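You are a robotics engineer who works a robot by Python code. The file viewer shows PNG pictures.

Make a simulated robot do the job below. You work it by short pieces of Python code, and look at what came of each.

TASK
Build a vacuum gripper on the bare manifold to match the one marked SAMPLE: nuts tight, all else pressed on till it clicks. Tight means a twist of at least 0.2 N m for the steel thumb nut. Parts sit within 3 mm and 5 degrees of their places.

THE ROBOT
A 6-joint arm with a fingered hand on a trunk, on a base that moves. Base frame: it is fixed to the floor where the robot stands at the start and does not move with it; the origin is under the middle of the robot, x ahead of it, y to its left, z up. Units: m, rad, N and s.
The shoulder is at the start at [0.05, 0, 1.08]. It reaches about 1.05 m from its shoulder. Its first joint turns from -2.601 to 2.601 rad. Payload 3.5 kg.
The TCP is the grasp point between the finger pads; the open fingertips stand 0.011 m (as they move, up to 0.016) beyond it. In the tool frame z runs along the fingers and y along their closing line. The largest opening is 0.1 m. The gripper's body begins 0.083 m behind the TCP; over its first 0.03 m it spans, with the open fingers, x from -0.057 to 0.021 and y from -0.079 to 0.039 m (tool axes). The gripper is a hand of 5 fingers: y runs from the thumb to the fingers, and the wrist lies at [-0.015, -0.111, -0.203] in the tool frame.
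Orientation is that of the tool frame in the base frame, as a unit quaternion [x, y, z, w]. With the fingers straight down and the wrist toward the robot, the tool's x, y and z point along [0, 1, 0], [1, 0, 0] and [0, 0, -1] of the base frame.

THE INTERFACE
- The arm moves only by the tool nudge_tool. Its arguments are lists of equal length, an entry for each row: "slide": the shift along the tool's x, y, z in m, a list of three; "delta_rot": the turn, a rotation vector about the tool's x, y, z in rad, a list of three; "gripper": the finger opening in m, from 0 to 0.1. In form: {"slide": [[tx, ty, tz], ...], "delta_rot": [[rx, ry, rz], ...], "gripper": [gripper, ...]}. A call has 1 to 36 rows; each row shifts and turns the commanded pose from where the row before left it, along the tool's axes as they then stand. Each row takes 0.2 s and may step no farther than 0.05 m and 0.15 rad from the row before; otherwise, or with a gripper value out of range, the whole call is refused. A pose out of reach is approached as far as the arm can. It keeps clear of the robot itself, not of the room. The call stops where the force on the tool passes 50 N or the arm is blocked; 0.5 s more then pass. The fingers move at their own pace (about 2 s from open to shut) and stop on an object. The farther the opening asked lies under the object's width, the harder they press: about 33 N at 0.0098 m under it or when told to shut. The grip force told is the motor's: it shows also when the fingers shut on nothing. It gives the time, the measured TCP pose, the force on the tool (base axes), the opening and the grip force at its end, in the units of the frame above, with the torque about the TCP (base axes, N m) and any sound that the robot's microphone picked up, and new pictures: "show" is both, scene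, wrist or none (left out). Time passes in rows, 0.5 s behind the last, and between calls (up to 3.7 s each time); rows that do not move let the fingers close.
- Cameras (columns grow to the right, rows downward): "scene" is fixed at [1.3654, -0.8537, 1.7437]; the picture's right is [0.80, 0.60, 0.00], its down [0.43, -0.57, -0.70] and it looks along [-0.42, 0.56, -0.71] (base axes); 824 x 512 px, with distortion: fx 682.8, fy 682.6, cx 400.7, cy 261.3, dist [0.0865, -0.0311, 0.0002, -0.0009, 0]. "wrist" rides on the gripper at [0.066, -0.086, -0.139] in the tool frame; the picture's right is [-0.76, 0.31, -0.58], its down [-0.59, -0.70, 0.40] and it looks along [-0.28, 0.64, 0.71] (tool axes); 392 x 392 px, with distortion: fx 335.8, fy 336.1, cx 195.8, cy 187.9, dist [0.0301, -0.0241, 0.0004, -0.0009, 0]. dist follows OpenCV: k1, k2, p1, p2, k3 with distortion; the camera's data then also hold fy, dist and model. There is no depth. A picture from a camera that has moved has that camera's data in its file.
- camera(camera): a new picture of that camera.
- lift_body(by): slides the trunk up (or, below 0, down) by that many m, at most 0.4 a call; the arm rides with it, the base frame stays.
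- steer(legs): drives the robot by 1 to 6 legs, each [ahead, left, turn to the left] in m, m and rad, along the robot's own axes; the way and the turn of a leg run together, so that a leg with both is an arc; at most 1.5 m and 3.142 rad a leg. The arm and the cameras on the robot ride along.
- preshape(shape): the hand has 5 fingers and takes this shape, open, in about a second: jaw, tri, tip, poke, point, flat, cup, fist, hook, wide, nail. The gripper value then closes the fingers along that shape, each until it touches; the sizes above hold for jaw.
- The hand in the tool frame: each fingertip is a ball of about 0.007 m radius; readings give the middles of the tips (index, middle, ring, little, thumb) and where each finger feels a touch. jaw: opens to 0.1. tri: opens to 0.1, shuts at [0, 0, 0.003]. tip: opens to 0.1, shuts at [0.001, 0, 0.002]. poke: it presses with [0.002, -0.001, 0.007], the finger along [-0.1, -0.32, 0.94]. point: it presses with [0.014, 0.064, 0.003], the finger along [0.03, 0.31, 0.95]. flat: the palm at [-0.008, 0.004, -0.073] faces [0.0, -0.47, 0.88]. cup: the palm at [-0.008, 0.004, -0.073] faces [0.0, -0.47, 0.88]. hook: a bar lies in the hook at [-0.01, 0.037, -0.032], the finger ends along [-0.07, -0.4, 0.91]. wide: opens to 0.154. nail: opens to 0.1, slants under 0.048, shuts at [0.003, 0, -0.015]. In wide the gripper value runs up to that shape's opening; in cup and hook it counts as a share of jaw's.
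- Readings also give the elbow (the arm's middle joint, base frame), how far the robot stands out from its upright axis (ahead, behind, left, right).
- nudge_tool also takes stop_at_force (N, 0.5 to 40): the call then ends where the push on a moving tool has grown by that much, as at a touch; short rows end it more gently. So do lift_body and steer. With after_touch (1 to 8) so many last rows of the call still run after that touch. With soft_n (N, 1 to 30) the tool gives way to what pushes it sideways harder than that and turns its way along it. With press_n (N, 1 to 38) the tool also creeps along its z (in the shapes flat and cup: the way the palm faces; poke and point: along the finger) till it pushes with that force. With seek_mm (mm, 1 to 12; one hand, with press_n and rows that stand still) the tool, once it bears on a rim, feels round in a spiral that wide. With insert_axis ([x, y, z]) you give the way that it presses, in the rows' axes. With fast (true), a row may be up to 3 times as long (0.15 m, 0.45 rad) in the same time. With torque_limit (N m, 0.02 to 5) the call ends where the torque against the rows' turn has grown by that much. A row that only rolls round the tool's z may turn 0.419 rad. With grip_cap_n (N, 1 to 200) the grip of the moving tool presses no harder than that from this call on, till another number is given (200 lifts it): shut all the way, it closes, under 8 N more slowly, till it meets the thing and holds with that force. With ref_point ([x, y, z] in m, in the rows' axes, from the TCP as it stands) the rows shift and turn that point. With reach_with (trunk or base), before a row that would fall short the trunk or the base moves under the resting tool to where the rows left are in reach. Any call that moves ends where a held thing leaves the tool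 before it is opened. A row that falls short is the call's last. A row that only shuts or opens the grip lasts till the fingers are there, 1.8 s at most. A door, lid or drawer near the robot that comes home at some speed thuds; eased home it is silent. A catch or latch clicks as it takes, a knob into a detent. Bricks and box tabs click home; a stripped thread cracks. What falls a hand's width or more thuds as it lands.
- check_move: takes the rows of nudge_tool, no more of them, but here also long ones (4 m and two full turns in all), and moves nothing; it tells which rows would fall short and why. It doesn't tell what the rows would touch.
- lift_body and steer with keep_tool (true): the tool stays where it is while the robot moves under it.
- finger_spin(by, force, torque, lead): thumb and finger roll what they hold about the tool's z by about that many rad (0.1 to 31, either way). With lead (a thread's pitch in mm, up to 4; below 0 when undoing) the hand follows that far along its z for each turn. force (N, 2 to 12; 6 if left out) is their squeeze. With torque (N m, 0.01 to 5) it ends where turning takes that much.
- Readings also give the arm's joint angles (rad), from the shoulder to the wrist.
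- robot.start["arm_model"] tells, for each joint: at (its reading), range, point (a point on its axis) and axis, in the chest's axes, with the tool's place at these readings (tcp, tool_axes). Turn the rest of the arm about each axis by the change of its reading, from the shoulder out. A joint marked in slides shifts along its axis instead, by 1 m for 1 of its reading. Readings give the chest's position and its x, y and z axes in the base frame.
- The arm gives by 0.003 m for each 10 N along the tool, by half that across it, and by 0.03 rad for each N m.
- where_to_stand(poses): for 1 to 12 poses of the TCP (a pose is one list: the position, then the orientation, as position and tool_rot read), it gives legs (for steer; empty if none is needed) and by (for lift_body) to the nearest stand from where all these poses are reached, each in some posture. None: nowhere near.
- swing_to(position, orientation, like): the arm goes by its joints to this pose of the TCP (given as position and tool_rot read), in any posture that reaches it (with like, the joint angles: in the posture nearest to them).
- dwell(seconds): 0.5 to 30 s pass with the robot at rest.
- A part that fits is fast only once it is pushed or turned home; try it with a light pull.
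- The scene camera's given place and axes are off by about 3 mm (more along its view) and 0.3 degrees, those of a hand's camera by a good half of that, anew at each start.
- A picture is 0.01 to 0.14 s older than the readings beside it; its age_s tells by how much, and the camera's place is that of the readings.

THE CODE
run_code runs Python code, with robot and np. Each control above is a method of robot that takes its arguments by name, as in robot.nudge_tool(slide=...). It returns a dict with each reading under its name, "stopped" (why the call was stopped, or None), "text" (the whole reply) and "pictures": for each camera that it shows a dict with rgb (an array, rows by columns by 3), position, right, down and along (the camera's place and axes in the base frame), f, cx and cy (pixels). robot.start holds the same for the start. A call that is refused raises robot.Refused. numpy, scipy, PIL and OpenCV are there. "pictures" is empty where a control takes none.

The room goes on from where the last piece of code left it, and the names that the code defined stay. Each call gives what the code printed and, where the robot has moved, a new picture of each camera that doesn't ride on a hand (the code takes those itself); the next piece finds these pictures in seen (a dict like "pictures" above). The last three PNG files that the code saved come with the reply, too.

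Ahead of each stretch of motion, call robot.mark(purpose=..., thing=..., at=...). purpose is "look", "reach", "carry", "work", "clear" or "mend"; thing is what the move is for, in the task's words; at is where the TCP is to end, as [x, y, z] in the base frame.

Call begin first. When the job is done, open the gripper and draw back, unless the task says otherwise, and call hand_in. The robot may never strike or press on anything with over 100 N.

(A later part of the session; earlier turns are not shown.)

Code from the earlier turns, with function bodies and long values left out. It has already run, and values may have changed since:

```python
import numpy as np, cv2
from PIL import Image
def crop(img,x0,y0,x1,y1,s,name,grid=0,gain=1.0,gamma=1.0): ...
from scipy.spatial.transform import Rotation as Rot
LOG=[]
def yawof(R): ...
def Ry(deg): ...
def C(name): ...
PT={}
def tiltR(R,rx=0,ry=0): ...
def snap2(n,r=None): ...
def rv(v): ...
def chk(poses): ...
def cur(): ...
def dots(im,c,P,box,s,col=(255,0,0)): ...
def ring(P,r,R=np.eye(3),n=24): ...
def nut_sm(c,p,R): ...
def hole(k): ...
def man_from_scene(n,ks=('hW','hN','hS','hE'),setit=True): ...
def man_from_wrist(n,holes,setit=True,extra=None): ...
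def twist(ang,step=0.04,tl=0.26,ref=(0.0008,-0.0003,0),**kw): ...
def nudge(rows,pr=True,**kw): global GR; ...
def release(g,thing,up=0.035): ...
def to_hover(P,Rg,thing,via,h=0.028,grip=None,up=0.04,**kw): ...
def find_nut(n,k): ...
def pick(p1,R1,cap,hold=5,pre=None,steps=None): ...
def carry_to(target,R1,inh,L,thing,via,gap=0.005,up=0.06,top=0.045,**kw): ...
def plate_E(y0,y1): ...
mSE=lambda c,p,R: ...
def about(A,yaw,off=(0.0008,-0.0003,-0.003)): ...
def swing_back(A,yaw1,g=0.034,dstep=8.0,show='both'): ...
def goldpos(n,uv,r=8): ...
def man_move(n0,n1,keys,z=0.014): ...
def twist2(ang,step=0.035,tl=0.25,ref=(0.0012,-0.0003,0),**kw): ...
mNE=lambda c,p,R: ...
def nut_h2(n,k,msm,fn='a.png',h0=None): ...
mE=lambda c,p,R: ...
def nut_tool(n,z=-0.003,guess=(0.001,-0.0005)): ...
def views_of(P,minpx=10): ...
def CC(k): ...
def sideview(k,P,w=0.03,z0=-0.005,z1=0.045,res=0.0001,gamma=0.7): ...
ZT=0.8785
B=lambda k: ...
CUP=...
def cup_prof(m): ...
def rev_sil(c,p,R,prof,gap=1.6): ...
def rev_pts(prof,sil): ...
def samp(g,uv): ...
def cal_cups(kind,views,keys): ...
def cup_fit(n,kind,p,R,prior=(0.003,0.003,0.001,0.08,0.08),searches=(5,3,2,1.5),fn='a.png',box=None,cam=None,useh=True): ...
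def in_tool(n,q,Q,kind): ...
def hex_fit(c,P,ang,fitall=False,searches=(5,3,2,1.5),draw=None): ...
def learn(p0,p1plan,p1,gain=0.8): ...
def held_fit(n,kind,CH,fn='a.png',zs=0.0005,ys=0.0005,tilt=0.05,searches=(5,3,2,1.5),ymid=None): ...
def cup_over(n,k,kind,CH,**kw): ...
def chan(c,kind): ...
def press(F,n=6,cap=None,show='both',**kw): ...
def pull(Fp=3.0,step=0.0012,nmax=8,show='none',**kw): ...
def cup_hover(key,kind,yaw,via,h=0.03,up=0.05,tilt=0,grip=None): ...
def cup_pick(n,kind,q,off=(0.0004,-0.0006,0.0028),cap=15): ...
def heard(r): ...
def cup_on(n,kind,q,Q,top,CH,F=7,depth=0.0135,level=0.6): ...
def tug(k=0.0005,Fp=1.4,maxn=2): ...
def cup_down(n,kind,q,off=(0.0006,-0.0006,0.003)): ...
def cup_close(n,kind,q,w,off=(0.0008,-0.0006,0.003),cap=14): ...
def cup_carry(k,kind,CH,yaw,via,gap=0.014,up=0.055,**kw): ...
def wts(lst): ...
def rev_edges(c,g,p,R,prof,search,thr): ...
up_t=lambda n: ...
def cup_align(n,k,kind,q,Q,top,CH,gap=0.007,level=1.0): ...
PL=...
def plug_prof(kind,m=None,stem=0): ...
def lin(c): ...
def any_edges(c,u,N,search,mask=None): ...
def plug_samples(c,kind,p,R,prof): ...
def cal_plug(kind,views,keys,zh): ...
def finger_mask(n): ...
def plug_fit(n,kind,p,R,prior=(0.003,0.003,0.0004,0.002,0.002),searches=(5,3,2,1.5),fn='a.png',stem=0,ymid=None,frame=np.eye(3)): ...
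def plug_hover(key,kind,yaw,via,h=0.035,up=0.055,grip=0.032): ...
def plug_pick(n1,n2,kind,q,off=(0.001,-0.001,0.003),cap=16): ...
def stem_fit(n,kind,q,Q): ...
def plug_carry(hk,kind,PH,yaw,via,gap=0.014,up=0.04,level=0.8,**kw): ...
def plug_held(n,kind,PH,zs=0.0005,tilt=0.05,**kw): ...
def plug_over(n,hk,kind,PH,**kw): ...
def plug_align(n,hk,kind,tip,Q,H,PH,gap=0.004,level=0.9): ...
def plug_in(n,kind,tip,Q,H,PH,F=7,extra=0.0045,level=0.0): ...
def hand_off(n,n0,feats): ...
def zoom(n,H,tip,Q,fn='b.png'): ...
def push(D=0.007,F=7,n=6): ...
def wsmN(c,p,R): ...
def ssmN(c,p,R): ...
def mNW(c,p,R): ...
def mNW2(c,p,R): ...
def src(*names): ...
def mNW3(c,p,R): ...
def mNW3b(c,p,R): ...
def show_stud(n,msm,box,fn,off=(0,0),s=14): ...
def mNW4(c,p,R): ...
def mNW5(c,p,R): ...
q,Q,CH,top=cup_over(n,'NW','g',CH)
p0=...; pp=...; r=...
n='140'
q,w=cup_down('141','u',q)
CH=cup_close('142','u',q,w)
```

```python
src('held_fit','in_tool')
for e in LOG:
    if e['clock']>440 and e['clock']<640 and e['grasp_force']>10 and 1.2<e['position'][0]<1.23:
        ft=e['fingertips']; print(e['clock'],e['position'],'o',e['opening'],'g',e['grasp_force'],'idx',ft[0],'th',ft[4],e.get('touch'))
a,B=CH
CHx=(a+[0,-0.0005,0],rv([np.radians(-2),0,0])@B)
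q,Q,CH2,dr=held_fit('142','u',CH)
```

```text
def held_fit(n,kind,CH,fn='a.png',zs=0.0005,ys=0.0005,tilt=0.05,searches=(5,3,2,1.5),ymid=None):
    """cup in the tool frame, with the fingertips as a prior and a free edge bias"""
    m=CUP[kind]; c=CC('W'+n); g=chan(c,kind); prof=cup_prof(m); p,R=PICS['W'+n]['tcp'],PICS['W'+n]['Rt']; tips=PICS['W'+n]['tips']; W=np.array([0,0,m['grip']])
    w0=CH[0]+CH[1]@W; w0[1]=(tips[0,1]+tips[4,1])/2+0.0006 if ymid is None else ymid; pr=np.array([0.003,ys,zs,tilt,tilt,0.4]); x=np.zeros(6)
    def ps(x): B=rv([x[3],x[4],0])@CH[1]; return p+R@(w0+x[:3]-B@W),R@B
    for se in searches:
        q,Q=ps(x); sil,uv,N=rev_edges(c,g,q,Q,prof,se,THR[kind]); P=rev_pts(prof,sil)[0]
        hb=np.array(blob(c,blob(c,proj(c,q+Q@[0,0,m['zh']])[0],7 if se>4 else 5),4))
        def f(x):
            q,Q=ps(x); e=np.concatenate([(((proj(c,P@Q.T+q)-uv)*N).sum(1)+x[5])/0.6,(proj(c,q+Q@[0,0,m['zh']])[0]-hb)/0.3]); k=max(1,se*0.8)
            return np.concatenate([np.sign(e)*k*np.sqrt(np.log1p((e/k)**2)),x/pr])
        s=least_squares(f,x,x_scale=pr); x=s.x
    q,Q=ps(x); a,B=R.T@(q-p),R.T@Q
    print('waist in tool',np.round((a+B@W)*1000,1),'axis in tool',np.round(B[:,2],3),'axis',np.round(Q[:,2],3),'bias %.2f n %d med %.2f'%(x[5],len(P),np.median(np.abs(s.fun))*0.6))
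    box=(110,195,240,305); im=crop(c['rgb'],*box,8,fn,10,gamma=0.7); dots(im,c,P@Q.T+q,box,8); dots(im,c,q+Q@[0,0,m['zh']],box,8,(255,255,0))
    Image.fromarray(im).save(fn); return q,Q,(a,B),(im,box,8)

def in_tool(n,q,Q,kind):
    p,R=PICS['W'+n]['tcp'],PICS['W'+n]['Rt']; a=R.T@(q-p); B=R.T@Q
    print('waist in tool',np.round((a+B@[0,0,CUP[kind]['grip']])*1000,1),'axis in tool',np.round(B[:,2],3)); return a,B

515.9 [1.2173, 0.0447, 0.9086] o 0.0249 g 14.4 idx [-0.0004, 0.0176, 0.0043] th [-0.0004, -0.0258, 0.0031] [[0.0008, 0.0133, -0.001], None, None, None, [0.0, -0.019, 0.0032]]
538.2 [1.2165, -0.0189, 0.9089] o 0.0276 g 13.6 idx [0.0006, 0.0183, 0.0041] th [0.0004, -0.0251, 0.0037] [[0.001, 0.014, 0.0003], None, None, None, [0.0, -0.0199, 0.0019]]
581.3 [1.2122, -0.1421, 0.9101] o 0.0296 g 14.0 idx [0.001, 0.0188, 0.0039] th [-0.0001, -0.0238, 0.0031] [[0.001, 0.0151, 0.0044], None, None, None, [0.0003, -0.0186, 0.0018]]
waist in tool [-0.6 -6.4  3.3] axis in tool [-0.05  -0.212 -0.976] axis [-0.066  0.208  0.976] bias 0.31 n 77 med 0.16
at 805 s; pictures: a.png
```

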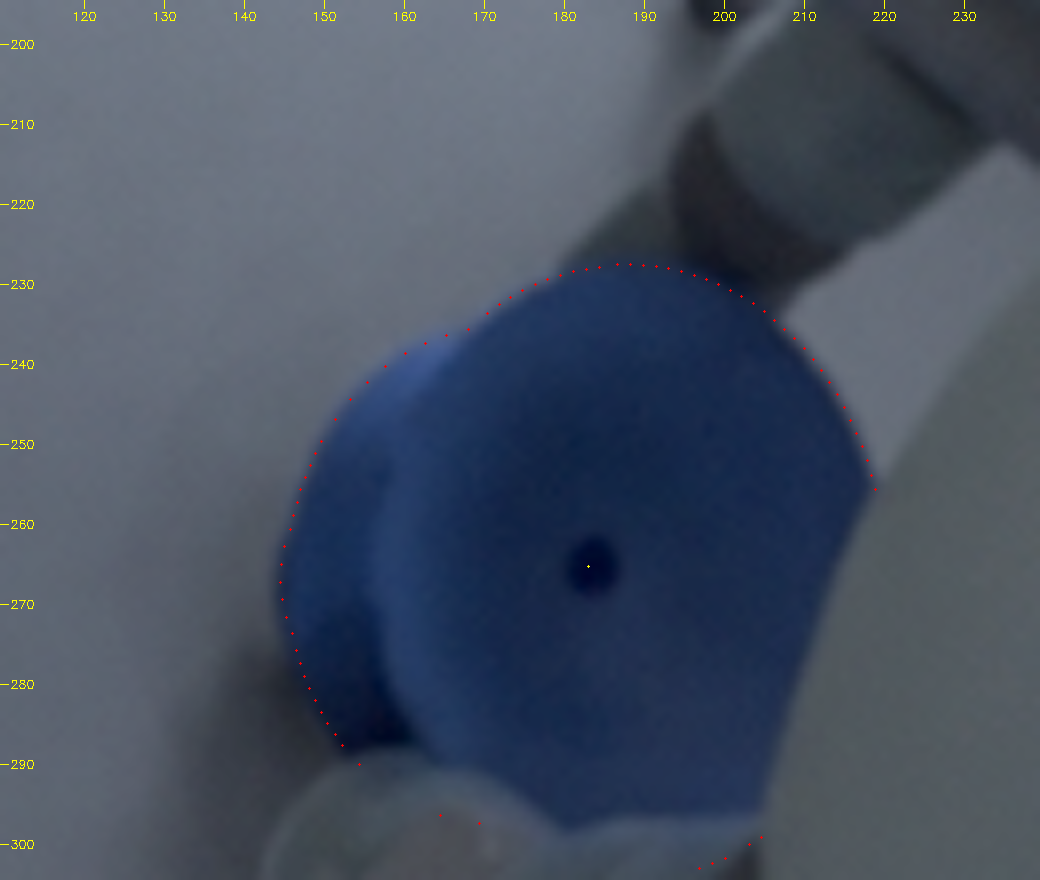

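```python
W=np.array([0,0,CUP['u']['grip']]); a,B=CH2; wst=a+B@W
ax=np.array([-0.04,-0.185,-0.982]); ax/=np.linalg.norm(ax); wv=np.cross(B[:,2],ax); B1=rv(wv)@B; CH=(wst-B1@W,B1)
r,p0,pp=cup_carry('NW','u',CH,-112,[(np.array([1.13,-0.085,1.03]),Ry(-88)),(np.array([0.88,-0.17,1.06]),tiltR(Ry(-100),rx=0)),(np.array([0.65,-0.31,1.05]),None)],gap=0.016)
n='143'; snap2(n,r); learn(p0,pp,cur()[0],gain=0.5)
q,Q,CH,top=cup_over(n,'NW','u',CH)
```

```text
t 810.7 p [ 0.5585 -0.3663  1.0018] yaw -111.86 zaxis [ 0.0309  0.1826 -0.9827] F [0.7, -0.5, 0.4] M [-0.04, -0.03, 0.0] open 0.0251 g 13.6 stopped None
    fingertips: [[0.0009, 0.0144, 0.0026], [-0.0076, -0.0153, -0.0504], [-0.0222, -0.0202, -0.0547], [-0.0318, -0.0168, -0.0618], [0.0015, -0.0292, 0.0015]]
    touch: [[0.0001, 0.0102, 0.0028], -, -, -, [0.0008, -0.0246, 0.0012]]
    joint angles: [0.248, 1.592, 0.0, 0.258, -0.103, -1.138, 0.148]
    joints allow a turn about the tool's z of: [1.047, -1.222]
tilt estimate mended by [-0.0003  0.0006 -0.0002]
waist in tool [-0.8 -6.3  2.8] axis in tool [-0.057 -0.165 -0.985] axis [-0.024 -0.009  1.   ] bias 0.35 n 70 med 0.15
hex off [-1.51 -1.54] r 8.81 ph 31.2 n 23 sd [0.12 0.08]
cup lower end - barb top [ 2.97  2.49 17.36]
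at 811 s; pictures: scene, a.png
```

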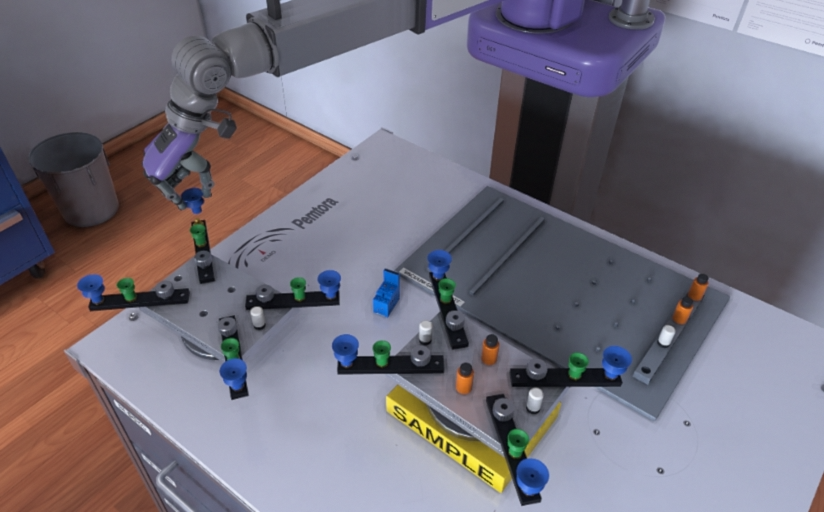

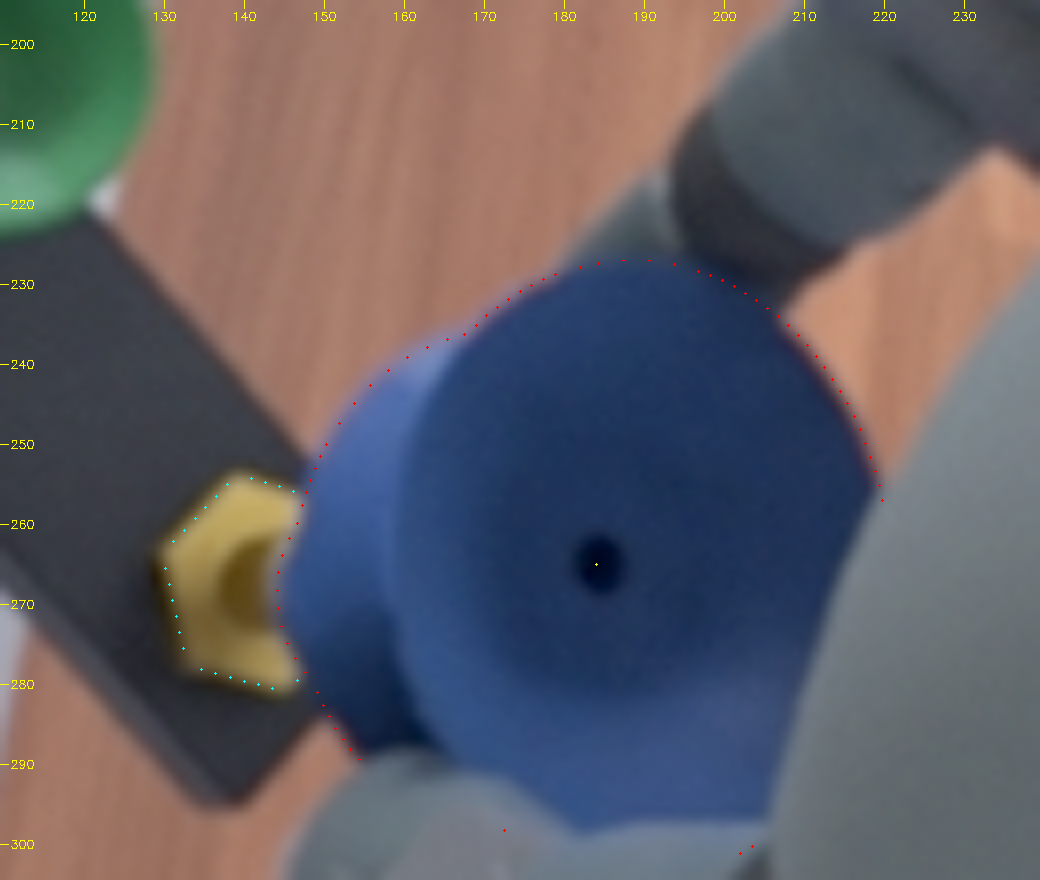

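```python
cs=C('S143'); box=(170,175,225,240); s_=15
im=crop(cs['rgb'],*box,s_,'b.png',5,gamma=0.8); prof=cup_prof(CUP['u'])
for z,rr in((0,CUP['u']['neck']),(CUP['u']['L'],CUP['u']['rim']),(CUP['u']['zb'],CUP['u']['rb'])): dots(im,cs,ring(q+Q@[0,0,z],rr,Q,n=36),box,s_)
dots(im,cs,q+Q@[0,0,CUP['u']['zh']],box,s_,(255,255,0)); dots(im,cs,ring(top,0.003,n=16),box,s_,(0,255,0)); dots(im,cs,ring(top-[0,0,0.01],0.0087,n=24),box,s_,(0,255,0))
Image.fromarray(im).save('b.png')
```

```text
at 811 s; pictures: b.png
```

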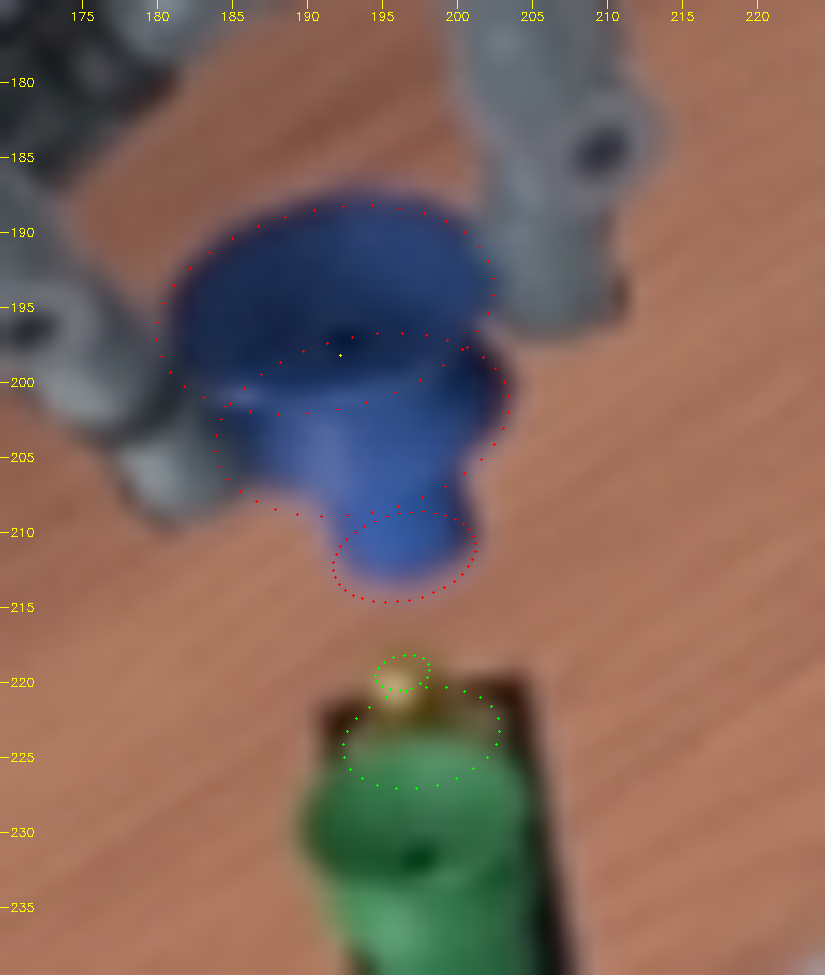

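```python
q,Q,CH,top=cup_align('144','NW','u',q,Q,top,CH,gap=0.006,level=0.6)
def scene_cup(n,kind,q,Q,top,box=(170,180,225,240),s_=15):
    cs=C('S'+n); im=crop(cs['rgb'],*box,s_,'b.png',5,gamma=0.8); m=CUP[kind]
    for z,rr in((0,m['neck']),(m['L'],m['rim']),(m['zb'],m['rb'])): dots(im,cs,ring(q+Q@[0,0,z],rr,Q,n=36),box,s_)
    dots(im,cs,q+Q@[0,0,m['zh']],box,s_,(255,255,0)); dots(im,cs,ring(top,0.003,n=16),box,s_,(0,255,0)); dots(im,cs,ring(top-[0,0,0.01],0.0087,n=24),box,s_,(0,255,0))
    Image.fromarray(im).save('b.png')
scene_cup('144','u',q,Q,top)
```

```text
t 811.8 p [ 0.5532 -0.3688  0.9922] yaw -112.15 zaxis [ 0.0148  0.1817 -0.9832] F [0.5, 0.5, -1.0] M [-0.02, 0.01, -0.02] open 0.0251 g 14.0 stopped None
    fingertips: [[0.0009, 0.0144, 0.0026], [-0.0076, -0.0153, -0.0504], [-0.0222, -0.0202, -0.0547], [-0.0318, -0.0168, -0.0618], [0.0015, -0.0292, 0.0015]]
    touch: [[-0.0004, 0.0099, 0.0035], -, -, -, [0.0001, -0.0235, 0.0014]]
    joint angles: [0.248, 1.576, 0.0, 0.26, -0.122, -1.117, 0.152]
    joints allow a turn about the tool's z of: [1.047, -1.047]
waist in tool [-0.7 -6.4  2.5] axis in tool [-0.054 -0.16  -0.986] axis [-0.004 -0.013  1.   ] bias 0.19 n 69 med 0.17
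hex off [-1.33 -1.97] r 8.76 ph 31.2 n 24 sd [0.11 0.08]
cup lower end - barb top [-1.33  0.36  7.43]
at 812 s; pictures: scene, a.png, b.png
```

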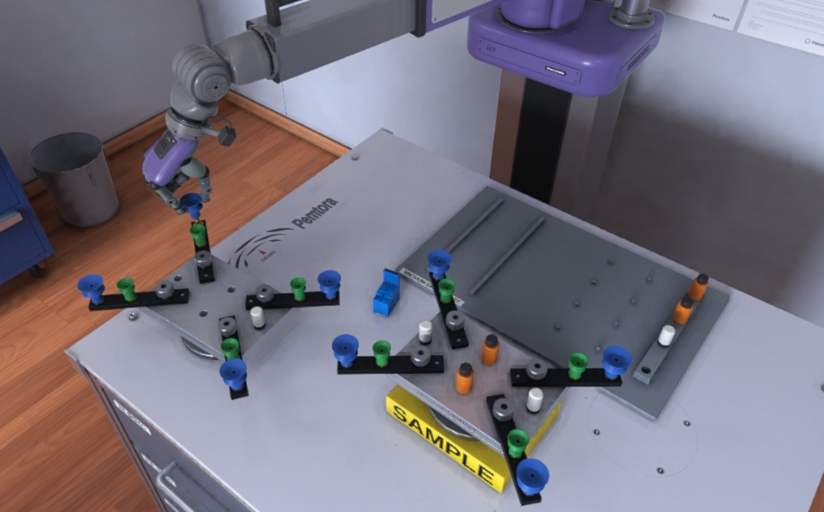

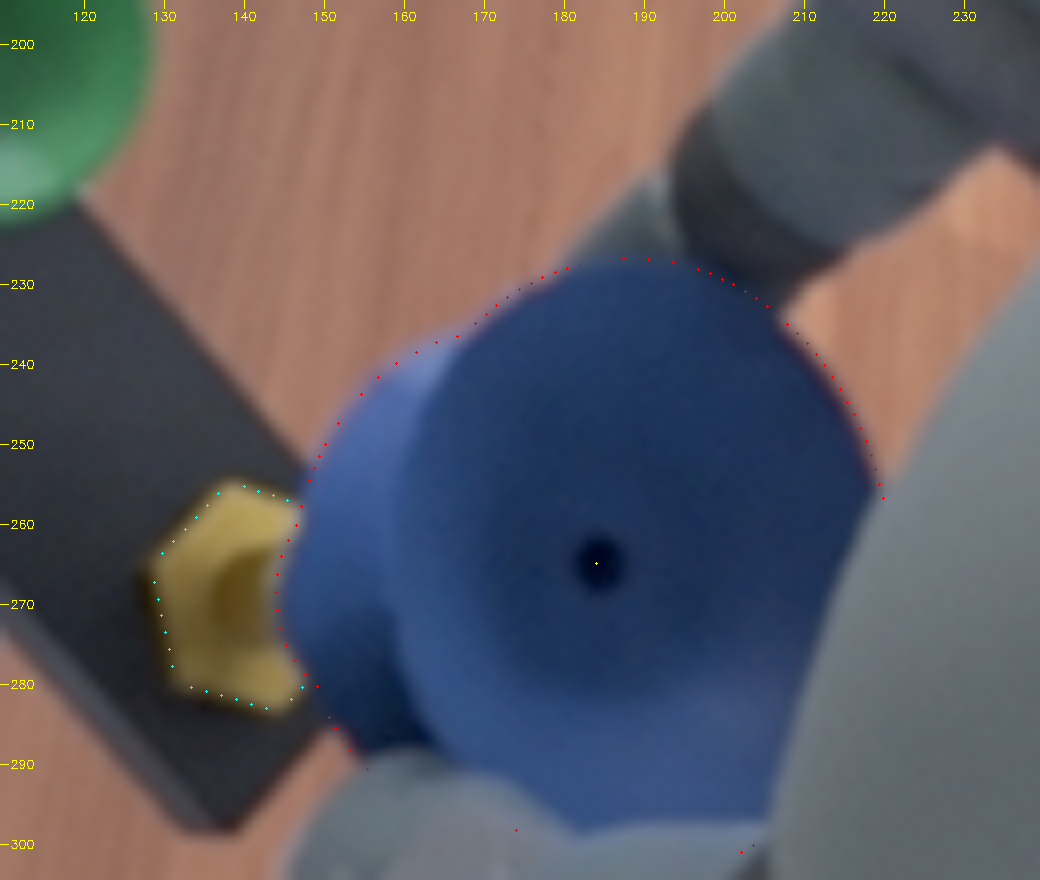

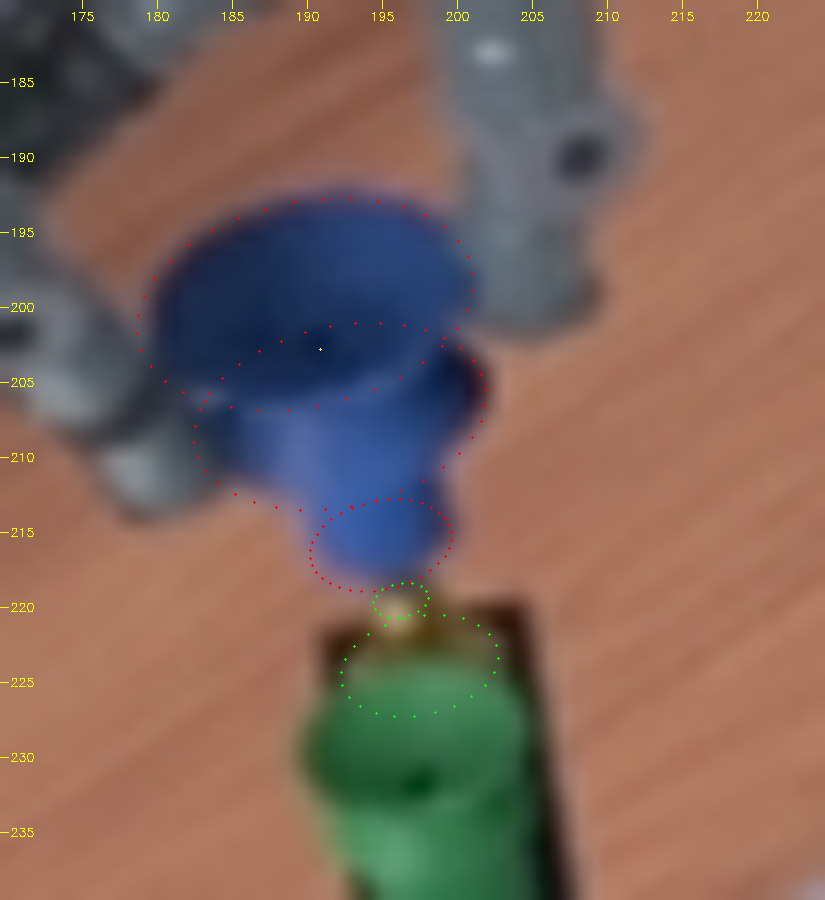

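```python
r,q,Q,CH=cup_on('145','u',q,Q,top+[-0.0002,0,0],CH,level=0.0,F=6.5,depth=0.0145)
```

```text
t 814.8 p [ 0.5549 -0.3704  0.9739] yaw -112.15 zaxis [ 0.0148  0.1817 -0.9832] F [0.9, 0.8, 1.2] M [-0.06, -0.03, -0.01] open 0.0253 g 13.5 stopped stopped in row 11: the force on the tool changed by as much as was asked; the commanded pose now lies on the row's line, as far along as the tool got
    fingertips: [[0.0011, 0.013, 0.0026], [-0.0076, -0.0153, -0.0504], [-0.0222, -0.0202, -0.0547], [-0.0318, -0.0168, -0.0618], [0.0017, -0.0299, 0.0022]]
    touch: [[0.0005, 0.0094, 0.0032], -, -, -, [0.0012, -0.0253, 0.0016]]
    joint angles: [0.246, 1.552, 0.0, 0.26, -0.124, -1.093, 0.157]
    joints allow a turn about the tool's z of: [1.047, -1.047]
    heard: snap
    stopped in row 11: the force on the tool changed by as much as was asked; the commanded pose now lies on the row's line, as far along as the tool got
waist in tool [-0.3 -7.2  2. ] axis in tool [-0.057 -0.194 -0.979] axis [0.004 0.021 1.   ] bias 0.23 n 75 med 0.18
lower end - barb top [  0.49  -0.58 -10.5 ] ['heard: snap']
at 815 s; pictures: scene, a.png
```

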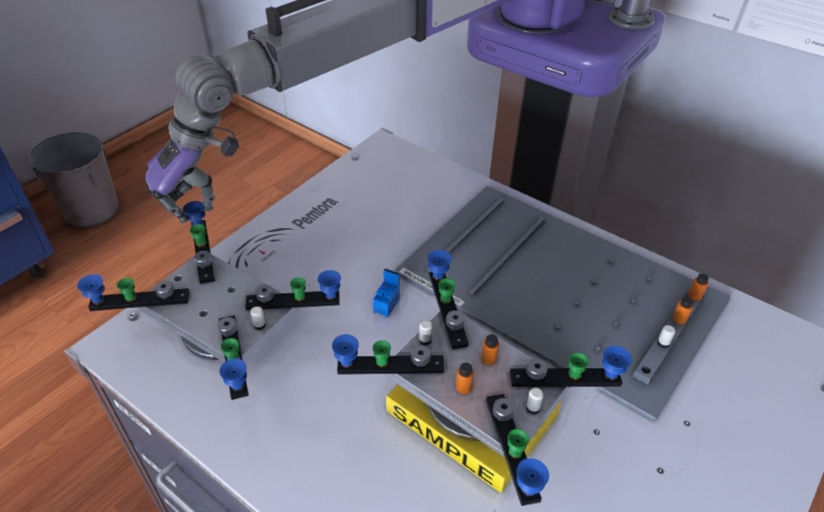

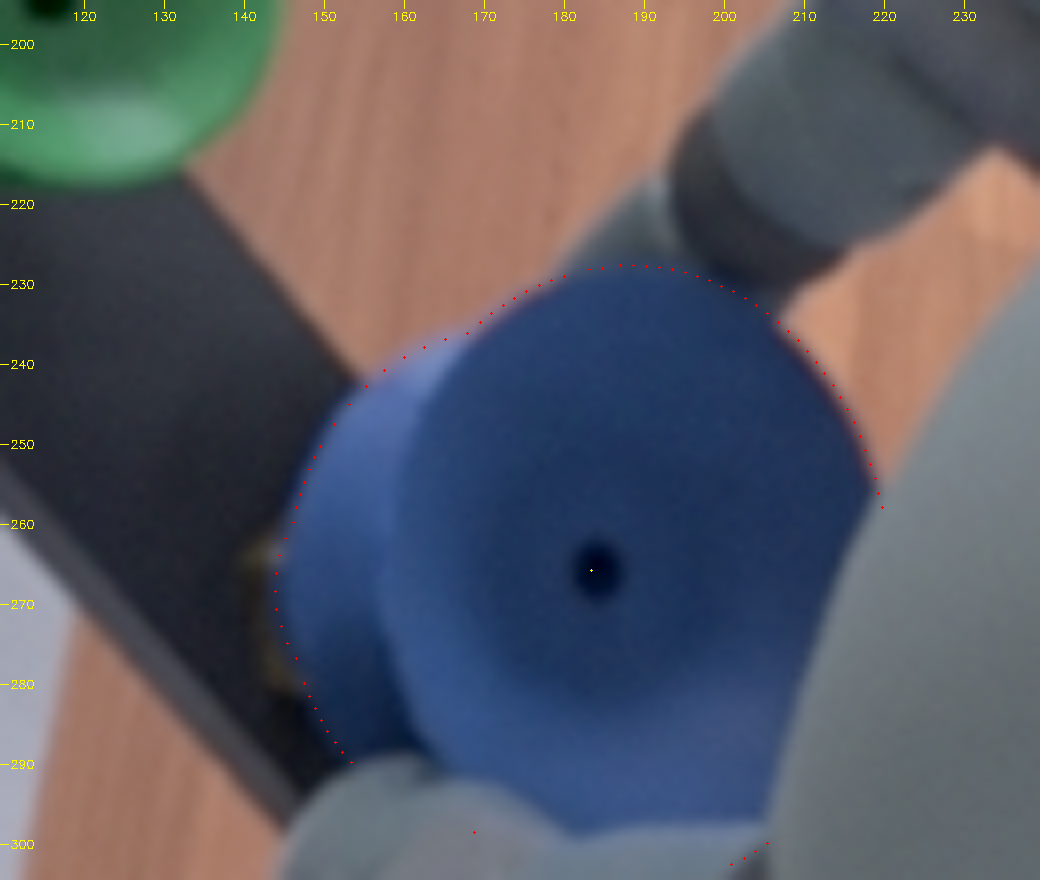

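```python
r,F=tug(k=0.0006,maxn=3)
n='146'; snap2(n); q,Q,CH,dr=held_fit(n,'u',CH); print('lower end - barb top',np.round((q-top)*1000,2))
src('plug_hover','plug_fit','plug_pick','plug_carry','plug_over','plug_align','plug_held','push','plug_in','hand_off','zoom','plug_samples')
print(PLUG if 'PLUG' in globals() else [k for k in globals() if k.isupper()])
```

```text
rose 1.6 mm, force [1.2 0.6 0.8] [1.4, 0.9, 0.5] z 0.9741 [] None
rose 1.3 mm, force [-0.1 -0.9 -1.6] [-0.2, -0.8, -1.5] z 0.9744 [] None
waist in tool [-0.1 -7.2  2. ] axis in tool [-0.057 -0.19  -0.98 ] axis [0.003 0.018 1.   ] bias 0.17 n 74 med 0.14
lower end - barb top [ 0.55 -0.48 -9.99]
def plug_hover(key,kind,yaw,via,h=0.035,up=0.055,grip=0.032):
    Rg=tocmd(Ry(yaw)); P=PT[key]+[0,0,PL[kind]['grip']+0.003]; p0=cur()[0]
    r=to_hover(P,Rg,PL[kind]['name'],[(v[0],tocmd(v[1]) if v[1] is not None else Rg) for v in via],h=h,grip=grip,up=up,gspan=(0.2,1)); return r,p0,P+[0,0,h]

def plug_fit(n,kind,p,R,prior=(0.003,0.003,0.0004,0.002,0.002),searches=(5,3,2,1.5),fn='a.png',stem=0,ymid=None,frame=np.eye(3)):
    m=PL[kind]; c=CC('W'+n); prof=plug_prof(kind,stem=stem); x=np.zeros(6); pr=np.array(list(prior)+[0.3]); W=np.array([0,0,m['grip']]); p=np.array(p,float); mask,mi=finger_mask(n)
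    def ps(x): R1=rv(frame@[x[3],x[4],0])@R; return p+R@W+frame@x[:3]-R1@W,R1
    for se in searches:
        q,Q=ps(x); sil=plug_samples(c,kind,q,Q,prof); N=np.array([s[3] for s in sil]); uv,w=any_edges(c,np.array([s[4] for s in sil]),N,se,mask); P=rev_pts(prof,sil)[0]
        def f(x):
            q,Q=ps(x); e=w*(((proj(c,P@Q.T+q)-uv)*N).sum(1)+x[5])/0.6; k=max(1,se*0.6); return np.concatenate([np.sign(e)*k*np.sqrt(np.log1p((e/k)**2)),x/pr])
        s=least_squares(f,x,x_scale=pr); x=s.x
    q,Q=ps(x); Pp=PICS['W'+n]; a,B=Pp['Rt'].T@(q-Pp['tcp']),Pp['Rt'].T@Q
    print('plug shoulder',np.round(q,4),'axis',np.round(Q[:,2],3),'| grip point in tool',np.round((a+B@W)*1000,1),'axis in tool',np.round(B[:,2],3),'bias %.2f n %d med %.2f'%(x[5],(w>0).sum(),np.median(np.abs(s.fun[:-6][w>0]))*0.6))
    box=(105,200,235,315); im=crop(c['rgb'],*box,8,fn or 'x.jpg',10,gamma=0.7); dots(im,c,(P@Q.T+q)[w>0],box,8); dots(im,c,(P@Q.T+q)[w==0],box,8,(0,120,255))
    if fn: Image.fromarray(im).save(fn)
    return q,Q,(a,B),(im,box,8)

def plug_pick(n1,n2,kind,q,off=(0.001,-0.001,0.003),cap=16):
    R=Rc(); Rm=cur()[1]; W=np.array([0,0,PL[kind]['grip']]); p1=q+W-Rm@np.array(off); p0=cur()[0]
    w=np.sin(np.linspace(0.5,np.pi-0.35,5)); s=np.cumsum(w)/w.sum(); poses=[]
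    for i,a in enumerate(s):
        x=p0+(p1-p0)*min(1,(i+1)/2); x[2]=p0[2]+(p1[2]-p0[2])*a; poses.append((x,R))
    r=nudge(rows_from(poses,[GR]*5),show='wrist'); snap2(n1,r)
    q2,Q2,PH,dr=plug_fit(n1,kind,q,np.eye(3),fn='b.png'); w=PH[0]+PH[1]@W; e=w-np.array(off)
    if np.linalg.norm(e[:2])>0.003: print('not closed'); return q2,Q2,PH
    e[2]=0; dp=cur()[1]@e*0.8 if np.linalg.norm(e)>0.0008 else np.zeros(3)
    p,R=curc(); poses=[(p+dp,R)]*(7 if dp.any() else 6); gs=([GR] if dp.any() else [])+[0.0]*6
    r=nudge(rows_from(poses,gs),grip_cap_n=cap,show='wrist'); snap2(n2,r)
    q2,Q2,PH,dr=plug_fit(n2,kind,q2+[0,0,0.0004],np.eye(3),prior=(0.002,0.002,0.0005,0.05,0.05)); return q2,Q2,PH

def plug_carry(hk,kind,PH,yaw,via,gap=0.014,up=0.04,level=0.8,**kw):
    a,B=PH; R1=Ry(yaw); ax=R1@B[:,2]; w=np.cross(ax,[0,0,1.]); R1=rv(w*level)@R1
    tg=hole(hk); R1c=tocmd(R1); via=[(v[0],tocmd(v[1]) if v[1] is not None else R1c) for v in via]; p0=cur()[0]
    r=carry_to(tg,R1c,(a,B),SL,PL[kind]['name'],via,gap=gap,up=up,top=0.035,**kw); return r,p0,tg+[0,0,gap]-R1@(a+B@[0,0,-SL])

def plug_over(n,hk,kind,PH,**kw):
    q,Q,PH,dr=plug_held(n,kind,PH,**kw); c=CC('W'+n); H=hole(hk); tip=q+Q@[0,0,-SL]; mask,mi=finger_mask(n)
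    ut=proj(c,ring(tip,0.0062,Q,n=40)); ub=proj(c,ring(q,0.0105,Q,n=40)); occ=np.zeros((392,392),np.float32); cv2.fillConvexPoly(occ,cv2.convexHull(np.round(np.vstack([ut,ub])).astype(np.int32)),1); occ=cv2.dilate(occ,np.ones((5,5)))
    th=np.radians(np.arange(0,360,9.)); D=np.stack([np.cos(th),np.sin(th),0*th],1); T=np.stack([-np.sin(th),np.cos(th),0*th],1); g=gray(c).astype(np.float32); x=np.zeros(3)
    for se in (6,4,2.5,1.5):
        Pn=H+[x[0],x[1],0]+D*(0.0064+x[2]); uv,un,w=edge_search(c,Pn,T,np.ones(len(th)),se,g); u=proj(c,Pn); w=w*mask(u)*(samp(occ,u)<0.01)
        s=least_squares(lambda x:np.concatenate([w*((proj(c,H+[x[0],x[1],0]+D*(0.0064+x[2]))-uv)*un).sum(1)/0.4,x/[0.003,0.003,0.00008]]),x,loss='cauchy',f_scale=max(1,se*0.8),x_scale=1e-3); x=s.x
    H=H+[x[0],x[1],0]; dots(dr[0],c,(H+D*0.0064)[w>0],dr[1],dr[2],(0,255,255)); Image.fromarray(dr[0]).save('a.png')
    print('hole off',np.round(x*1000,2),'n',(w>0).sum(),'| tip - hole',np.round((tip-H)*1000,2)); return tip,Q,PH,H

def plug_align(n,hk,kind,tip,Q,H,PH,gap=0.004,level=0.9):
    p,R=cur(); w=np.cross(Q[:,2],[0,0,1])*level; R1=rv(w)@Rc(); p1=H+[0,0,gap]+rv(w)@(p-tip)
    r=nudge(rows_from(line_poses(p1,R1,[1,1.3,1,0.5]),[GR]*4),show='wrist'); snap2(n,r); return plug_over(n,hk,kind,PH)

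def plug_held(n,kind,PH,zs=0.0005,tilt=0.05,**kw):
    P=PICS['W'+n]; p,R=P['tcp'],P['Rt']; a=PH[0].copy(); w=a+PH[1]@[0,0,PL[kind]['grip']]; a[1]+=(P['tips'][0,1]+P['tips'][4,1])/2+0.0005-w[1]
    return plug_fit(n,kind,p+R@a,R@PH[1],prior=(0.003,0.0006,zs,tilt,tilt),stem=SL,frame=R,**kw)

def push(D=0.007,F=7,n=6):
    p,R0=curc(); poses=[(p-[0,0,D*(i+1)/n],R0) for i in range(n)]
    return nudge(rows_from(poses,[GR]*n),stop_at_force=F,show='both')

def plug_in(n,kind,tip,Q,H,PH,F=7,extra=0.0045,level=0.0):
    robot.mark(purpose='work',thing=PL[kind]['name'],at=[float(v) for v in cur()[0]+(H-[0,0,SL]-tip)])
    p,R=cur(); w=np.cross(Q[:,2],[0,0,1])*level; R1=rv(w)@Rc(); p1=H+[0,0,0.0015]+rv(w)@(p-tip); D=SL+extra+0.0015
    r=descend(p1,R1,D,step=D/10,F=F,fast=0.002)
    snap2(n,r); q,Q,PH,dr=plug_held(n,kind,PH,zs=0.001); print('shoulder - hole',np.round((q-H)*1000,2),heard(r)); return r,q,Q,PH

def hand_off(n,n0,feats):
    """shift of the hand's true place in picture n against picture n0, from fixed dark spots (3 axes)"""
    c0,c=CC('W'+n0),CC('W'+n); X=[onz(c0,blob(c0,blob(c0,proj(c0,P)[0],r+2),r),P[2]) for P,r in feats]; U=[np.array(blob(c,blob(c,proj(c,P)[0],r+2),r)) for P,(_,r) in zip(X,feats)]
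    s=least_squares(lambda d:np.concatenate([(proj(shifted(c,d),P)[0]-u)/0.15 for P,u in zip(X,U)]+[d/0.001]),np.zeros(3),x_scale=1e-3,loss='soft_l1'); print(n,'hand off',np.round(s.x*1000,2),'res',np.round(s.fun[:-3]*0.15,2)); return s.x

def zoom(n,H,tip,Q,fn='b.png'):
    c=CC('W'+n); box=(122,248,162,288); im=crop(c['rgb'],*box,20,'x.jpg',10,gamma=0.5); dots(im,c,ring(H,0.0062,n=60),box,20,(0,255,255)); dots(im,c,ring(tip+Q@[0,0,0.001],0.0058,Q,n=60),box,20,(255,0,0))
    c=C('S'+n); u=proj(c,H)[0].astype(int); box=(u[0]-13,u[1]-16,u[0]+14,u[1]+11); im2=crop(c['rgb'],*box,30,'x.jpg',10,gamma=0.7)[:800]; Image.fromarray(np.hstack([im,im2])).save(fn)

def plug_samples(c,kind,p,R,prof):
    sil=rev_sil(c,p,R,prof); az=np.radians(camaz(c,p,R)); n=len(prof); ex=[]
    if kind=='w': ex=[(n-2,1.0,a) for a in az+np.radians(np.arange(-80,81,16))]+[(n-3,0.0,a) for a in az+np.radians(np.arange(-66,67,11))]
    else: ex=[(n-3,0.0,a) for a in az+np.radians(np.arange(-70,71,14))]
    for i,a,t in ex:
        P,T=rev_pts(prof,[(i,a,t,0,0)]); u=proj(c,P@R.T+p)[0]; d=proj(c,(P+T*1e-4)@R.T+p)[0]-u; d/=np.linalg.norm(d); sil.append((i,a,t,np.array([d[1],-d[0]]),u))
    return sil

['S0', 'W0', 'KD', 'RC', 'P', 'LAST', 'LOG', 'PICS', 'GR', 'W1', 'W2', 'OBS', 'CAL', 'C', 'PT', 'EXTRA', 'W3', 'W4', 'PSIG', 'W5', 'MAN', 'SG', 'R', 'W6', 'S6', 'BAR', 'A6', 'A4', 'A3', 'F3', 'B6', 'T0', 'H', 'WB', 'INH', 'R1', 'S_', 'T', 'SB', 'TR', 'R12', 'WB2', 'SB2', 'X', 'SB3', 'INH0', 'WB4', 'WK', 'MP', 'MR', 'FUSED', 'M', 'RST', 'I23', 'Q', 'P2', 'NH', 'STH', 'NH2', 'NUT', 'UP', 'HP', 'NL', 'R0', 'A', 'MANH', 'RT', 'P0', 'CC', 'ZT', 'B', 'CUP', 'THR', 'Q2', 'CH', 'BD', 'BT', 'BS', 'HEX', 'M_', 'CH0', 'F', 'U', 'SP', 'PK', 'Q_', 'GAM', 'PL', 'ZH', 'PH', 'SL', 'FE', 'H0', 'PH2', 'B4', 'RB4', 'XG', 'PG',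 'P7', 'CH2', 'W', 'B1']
at 817 s; pictures: scene, a.png
```

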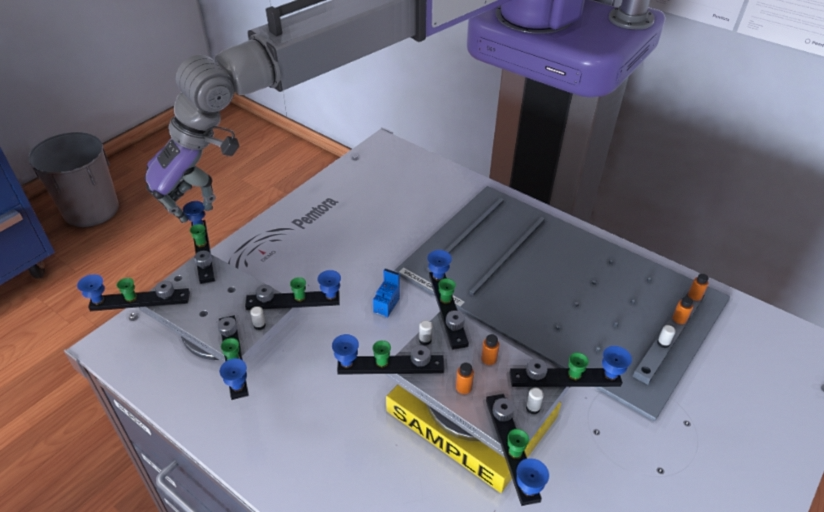

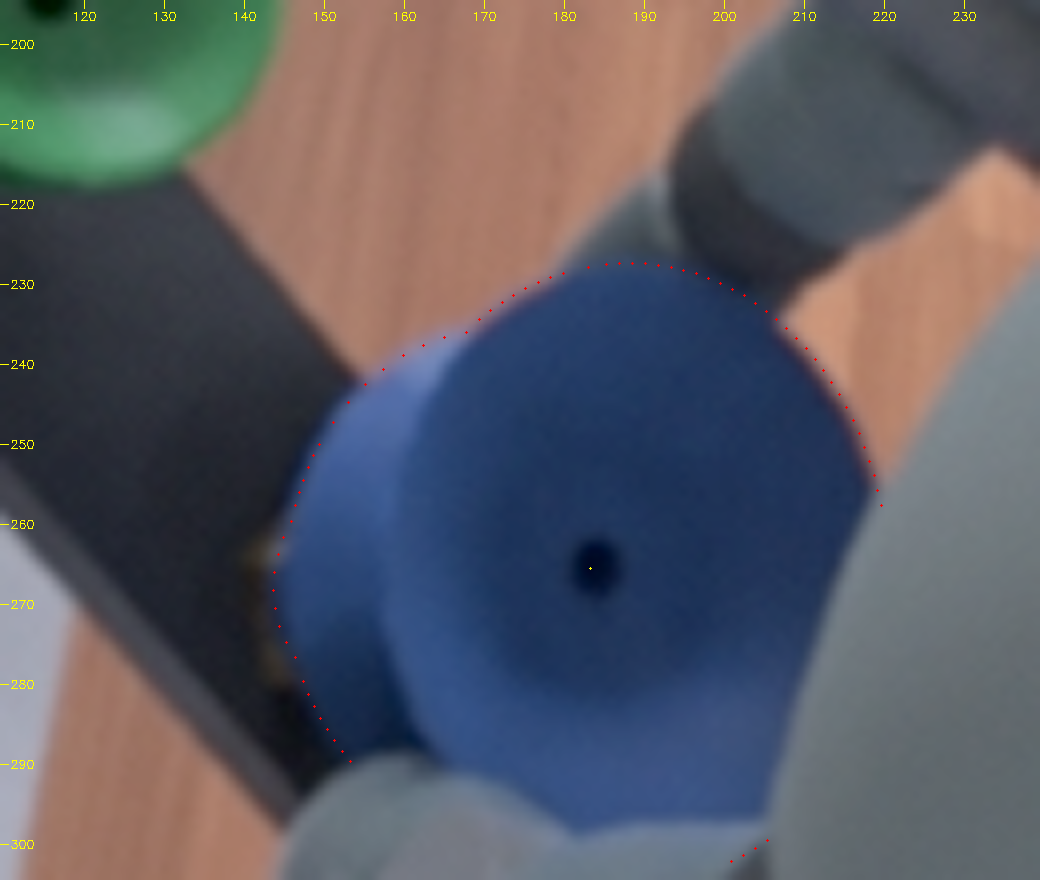

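```python
print(PL)
for e in LOG:
    if 590<e['clock']<625:
        ft=e['fingertips']; print(e['clock'],e['position'],'yaw %.1f'%yawof(Rot.from_quat(e['tool_rot']).as_matrix()),'F',e['ft_force'],'o',e['opening'],'g',e['grasp_force'],'idx',ft[0],'th',ft[4],heard(e))
for y in(-20,-30,-40,-50): print(y,chk([(PT['w1']+[0,0,0.08],Ry(y)),(PT['w1']+[0,0,0.025],Ry(y))]))
for k in ('hW','hS','hN'):
    for y in(-70,-87,-100,-115): print(k,y,chk([(hole(k)+[0,0,0.08],Ry(y)),(hole(k)+[0,0,0.025],Ry(y))]))
```

```text
{'w': {'r0': 0.0085, 'z0': np.float64(0.007753237243040633), 'r': np.float64(0.008982520141806574), 'z1': np.float64(0.03354141901795942), 'rt': np.float64(0.006410701255649847), 'L': np.float64(0.035417139715282146), 'name': 'white plug', 'grip': 0.027}, 'o': {'r': np.float64(0.010979531483187647), 'z1': np.float64(0.033303092215101034), 'rc': np.float64(0.008103955695904871), 'L': np.float64(0.045289928748203916), 'name': 'orange plug', 'grip': 0.027}}
590.3 [0.8577, -0.3559, 0.9767] yaw -65.9 F [-1.1, 0.9, -1.2] o 0.0297 g 13.6 idx [0.001, 0.0188, 0.0039] th [0.0011, -0.0239, 0.0033] []
592.1 [0.8575, -0.3562, 0.9779] yaw -66.0 F [-0.2, -0.3, -0.2] o 0.0488 g 0.0 idx [-0.0004, 0.0308, 0.0043] th [-0.0001, -0.0325, 0.0032] []
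596.2 [1.2893, -0.1456, 0.954] yaw -32.0 F [-0.4, -0.1, 0.4] o 0.0302 g 0.0 idx [0.0001, 0.0237, 0.0039] th [-0.0005, -0.0239, 0.0032] []
597.6 [1.2888, -0.1456, 0.9242] yaw -32.0 F [0.1, -0.1, 0.0] o 0.0302 g 0.0 idx [0.0001, 0.0237, 0.0039] th [-0.0005, -0.0239, 0.0032] []
600.3 [1.2894, -0.1457, 0.923] yaw -32.0 F [-0.4, 0.0, -0.2] o 0.0129 g 15.9 idx [0.0079, 0.0125, 0.0042] th [-0.0017, -0.0109, 0.002] []
602.3 [1.2893, -0.1451, 0.9574] yaw -32.0 F [-0.5, -0.4, -0.1] o 0.0114 g 10.2 idx [0.0011, 0.0138, 0.0029] th [0.0034, -0.0128, 0.0025] []
606.7 [0.7882, -0.4513, 0.9882] yaw -100.2 F [0.7, 0.8, 0.3] o 0.0109 g 9.8 idx [0.001, 0.0132, 0.0026] th [-0.0007, -0.0129, 0.0033] []
607.8 [0.7914, -0.4508, 0.9783] yaw -100.1 F [0.4, -0.4, 0.2] o 0.0106 g 9.8 idx [0.001, 0.0132, 0.0026] th [-0.0007, -0.0129, 0.0033] []
609.7 [0.7916, -0.4508, 0.9744] yaw -100.1 F [-0.2, -0.8, 2.1] o 0.0117 g 10.1 idx [0.0015, 0.0144, 0.0039] th [0.0008, -0.0129, 0.0028] []
610.4 [0.7917, -0.4501, 0.976] yaw -100.1 F [0.7, -0.1, 0.3] o 0.0116 g 10.3 idx [0.0015, 0.0144, 0.0039] th [0.0008, -0.0129, 0.0028] []
612.6 [0.7923, -0.4519, 0.9646] yaw -100.1 F [0.8, 0.3, 1.1] o 0.0116 g 9.2 idx [0.0015, 0.0144, 0.0039] th [0.0008, -0.0129, 0.0028] []
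614.5 [0.7926, -0.4511, 0.9614] yaw -100.1 F [-1.5, 1.1, 2.2] o 0.012 g 10.1 idx [0.0015, 0.0144, 0.0039] th [0.0008, -0.0129, 0.0028] ['heard: snap']
615.3 [0.7928, -0.451, 0.9618] yaw -100.1 F [-0.9, -0.5, -0.7] o 0.0117 g 9.8 idx [0.0015, 0.0144, 0.0039] th [0.0008, -0.0129, 0.0028] []
616.9 [0.7917, -0.4511, 0.9641] yaw -100.1 F [0.6, 0.0, 0.2] o 0.0259 g 0.0 idx [0.0006, 0.02, 0.004] th [-0.0007, -0.0209, 0.0033] []
618.8 [0.8313, -0.4107, 1.0607] yaw -91.3 F [0.2, 0.1, -0.6] o 0.0255 g 0.0 idx [0.0006, 0.02, 0.004] th [-0.0007, -0.0209, 0.0033] []
619.7 [0.8312, -0.4109, 1.0607] yaw -91.3 F [-0.8, 0.0, -0.4] o 0.0988 g 0.0 idx [0.0081, 0.0543, 0.0003] th [-0.0001, -0.057, 0.0039] []
623.5 [1.2554, -0.1787, 0.9224] yaw -91.8 F [-1.0, 0.0, -0.4] o 0.0392 g 0.1 idx [0.0086, 0.0259, 0.0039] th [-0.0001, -0.027, 0.0034] []
-20 (True, 'every row is in reach')
-30 (True, 'every row is in reach')
-40 (True, 'every row is in reach')
-50 (True, 'every row is in reach')
hW -70 (True, 'every row is in reach')
hW -87 (True, 'every row is in reach')
hW -100 (True, 'every row is in reach')
hW -115 (True, 'every row is in reach')
hS -70 (True, 'every row is in reach')
hS -87 (True, 'every row is in reach')
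hS -100 (True, 'every row is in reach')
hS -115 (True, 'every row is in reach')
hN -70 (True, 'every row is in reach')
hN -87 (True, 'every row is in reach')
hN -100 (True, 'every row is in reach')
hN -115 (True, 'every row is in reach')
at 817 s; pictures: scene
```

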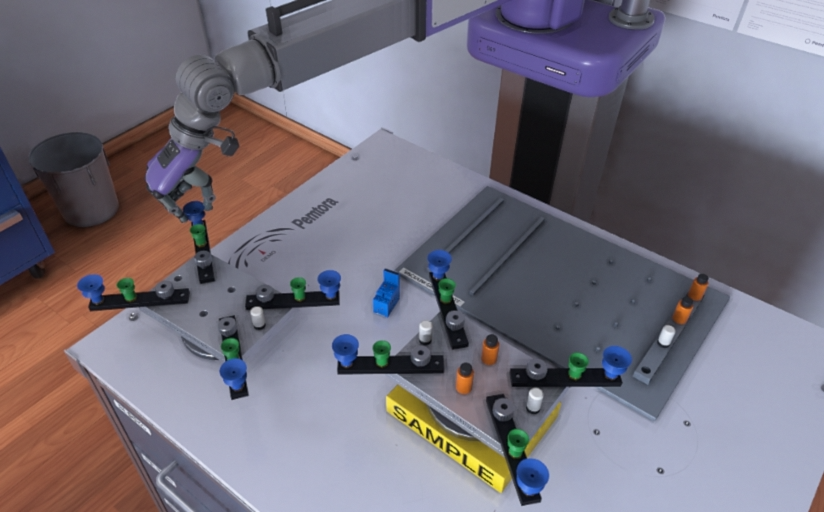

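```python
r=release(0.064,CUP['u']['name'],up=0.055); print(heard(r))
r,p0,pp=plug_hover('w1','w',-35,[(np.array([0.68,-0.29,1.06]),Ry(-102)),(np.array([0.95,-0.14,1.07]),Ry(-72)),(np.array([1.24,-0.09,1.04]),None)],h=0.03,up=0.05,grip=0.032)
n='147'; snap2(n,r); learn(p0,pp,cur()[0],gain=0.5)
man_from_scene(n,('hW','hN','hS'))
q,Q,PH,dr=plug_fit(n,'w',PT['w1'],np.eye(3))
```

```text
t 818.3 p [ 0.554  -0.3686  0.9748] yaw -112.16 zaxis [ 0.0152  0.1836 -0.9829] F [0.2, -0.5, 0.3] M [0.0, 0.01, 0.01] open 0.0689 g 0.1 stopped None
    mean force: [0.12, -0.42, -0.52]
    fingertips: [[0.0003, 0.0388, 0.0033], [-0.0076, -0.0115, -0.0325], [-0.0244, -0.0177, -0.0415], [-0.0325, -0.0159, -0.0489], [0.0, -0.0424, 0.0031]]
    joint angles: [0.246, 1.553, 0.0, 0.26, -0.124, -1.094, 0.157]
    joints allow a turn about the tool's z of: [1.047, -1.047]
[]
t 824.3 p [ 1.2895 -0.0814  0.9554] yaw -34.82 zaxis [ 0.0035  0.0019 -1.    ] F [-0.6, 0.6, -0.6] M [-0.05, -0.02, -0.02] open 0.0299 g 0.0 stopped None
    fingertips: [[-0.0002, 0.024, 0.0036], [-0.0091, -0.011, -0.033], [-0.0244, -0.0169, -0.0414], [-0.0325, -0.0159, -0.0489], [0.0013, -0.0241, 0.003]]
    joint angles: [-0.756, 1.491, 0.0, 0.147, 0.164, -0.857, -0.265]
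    joints allow a turn about the tool's z of: [2.443, -1.92]
tilt estimate mended by [ 0.0005 -0.0013  0.0001]
manifold [ 0.7063 -0.4572  2.6933] moved [ 0. -0.] -0.06 res [ 0.1 -0.   0.   0.1 -0.1 -0.1]
plug shoulder [ 1.2897 -0.0806  0.8927] axis [ 0.001 -0.001  1.   ] | grip point in tool [ 0.6  0.3 35.1] axis in tool [ 0.004  0.002 -1.   ] bias 0.27 n 83 med 0.22
at 824 s; pictures: scene, a.png
```

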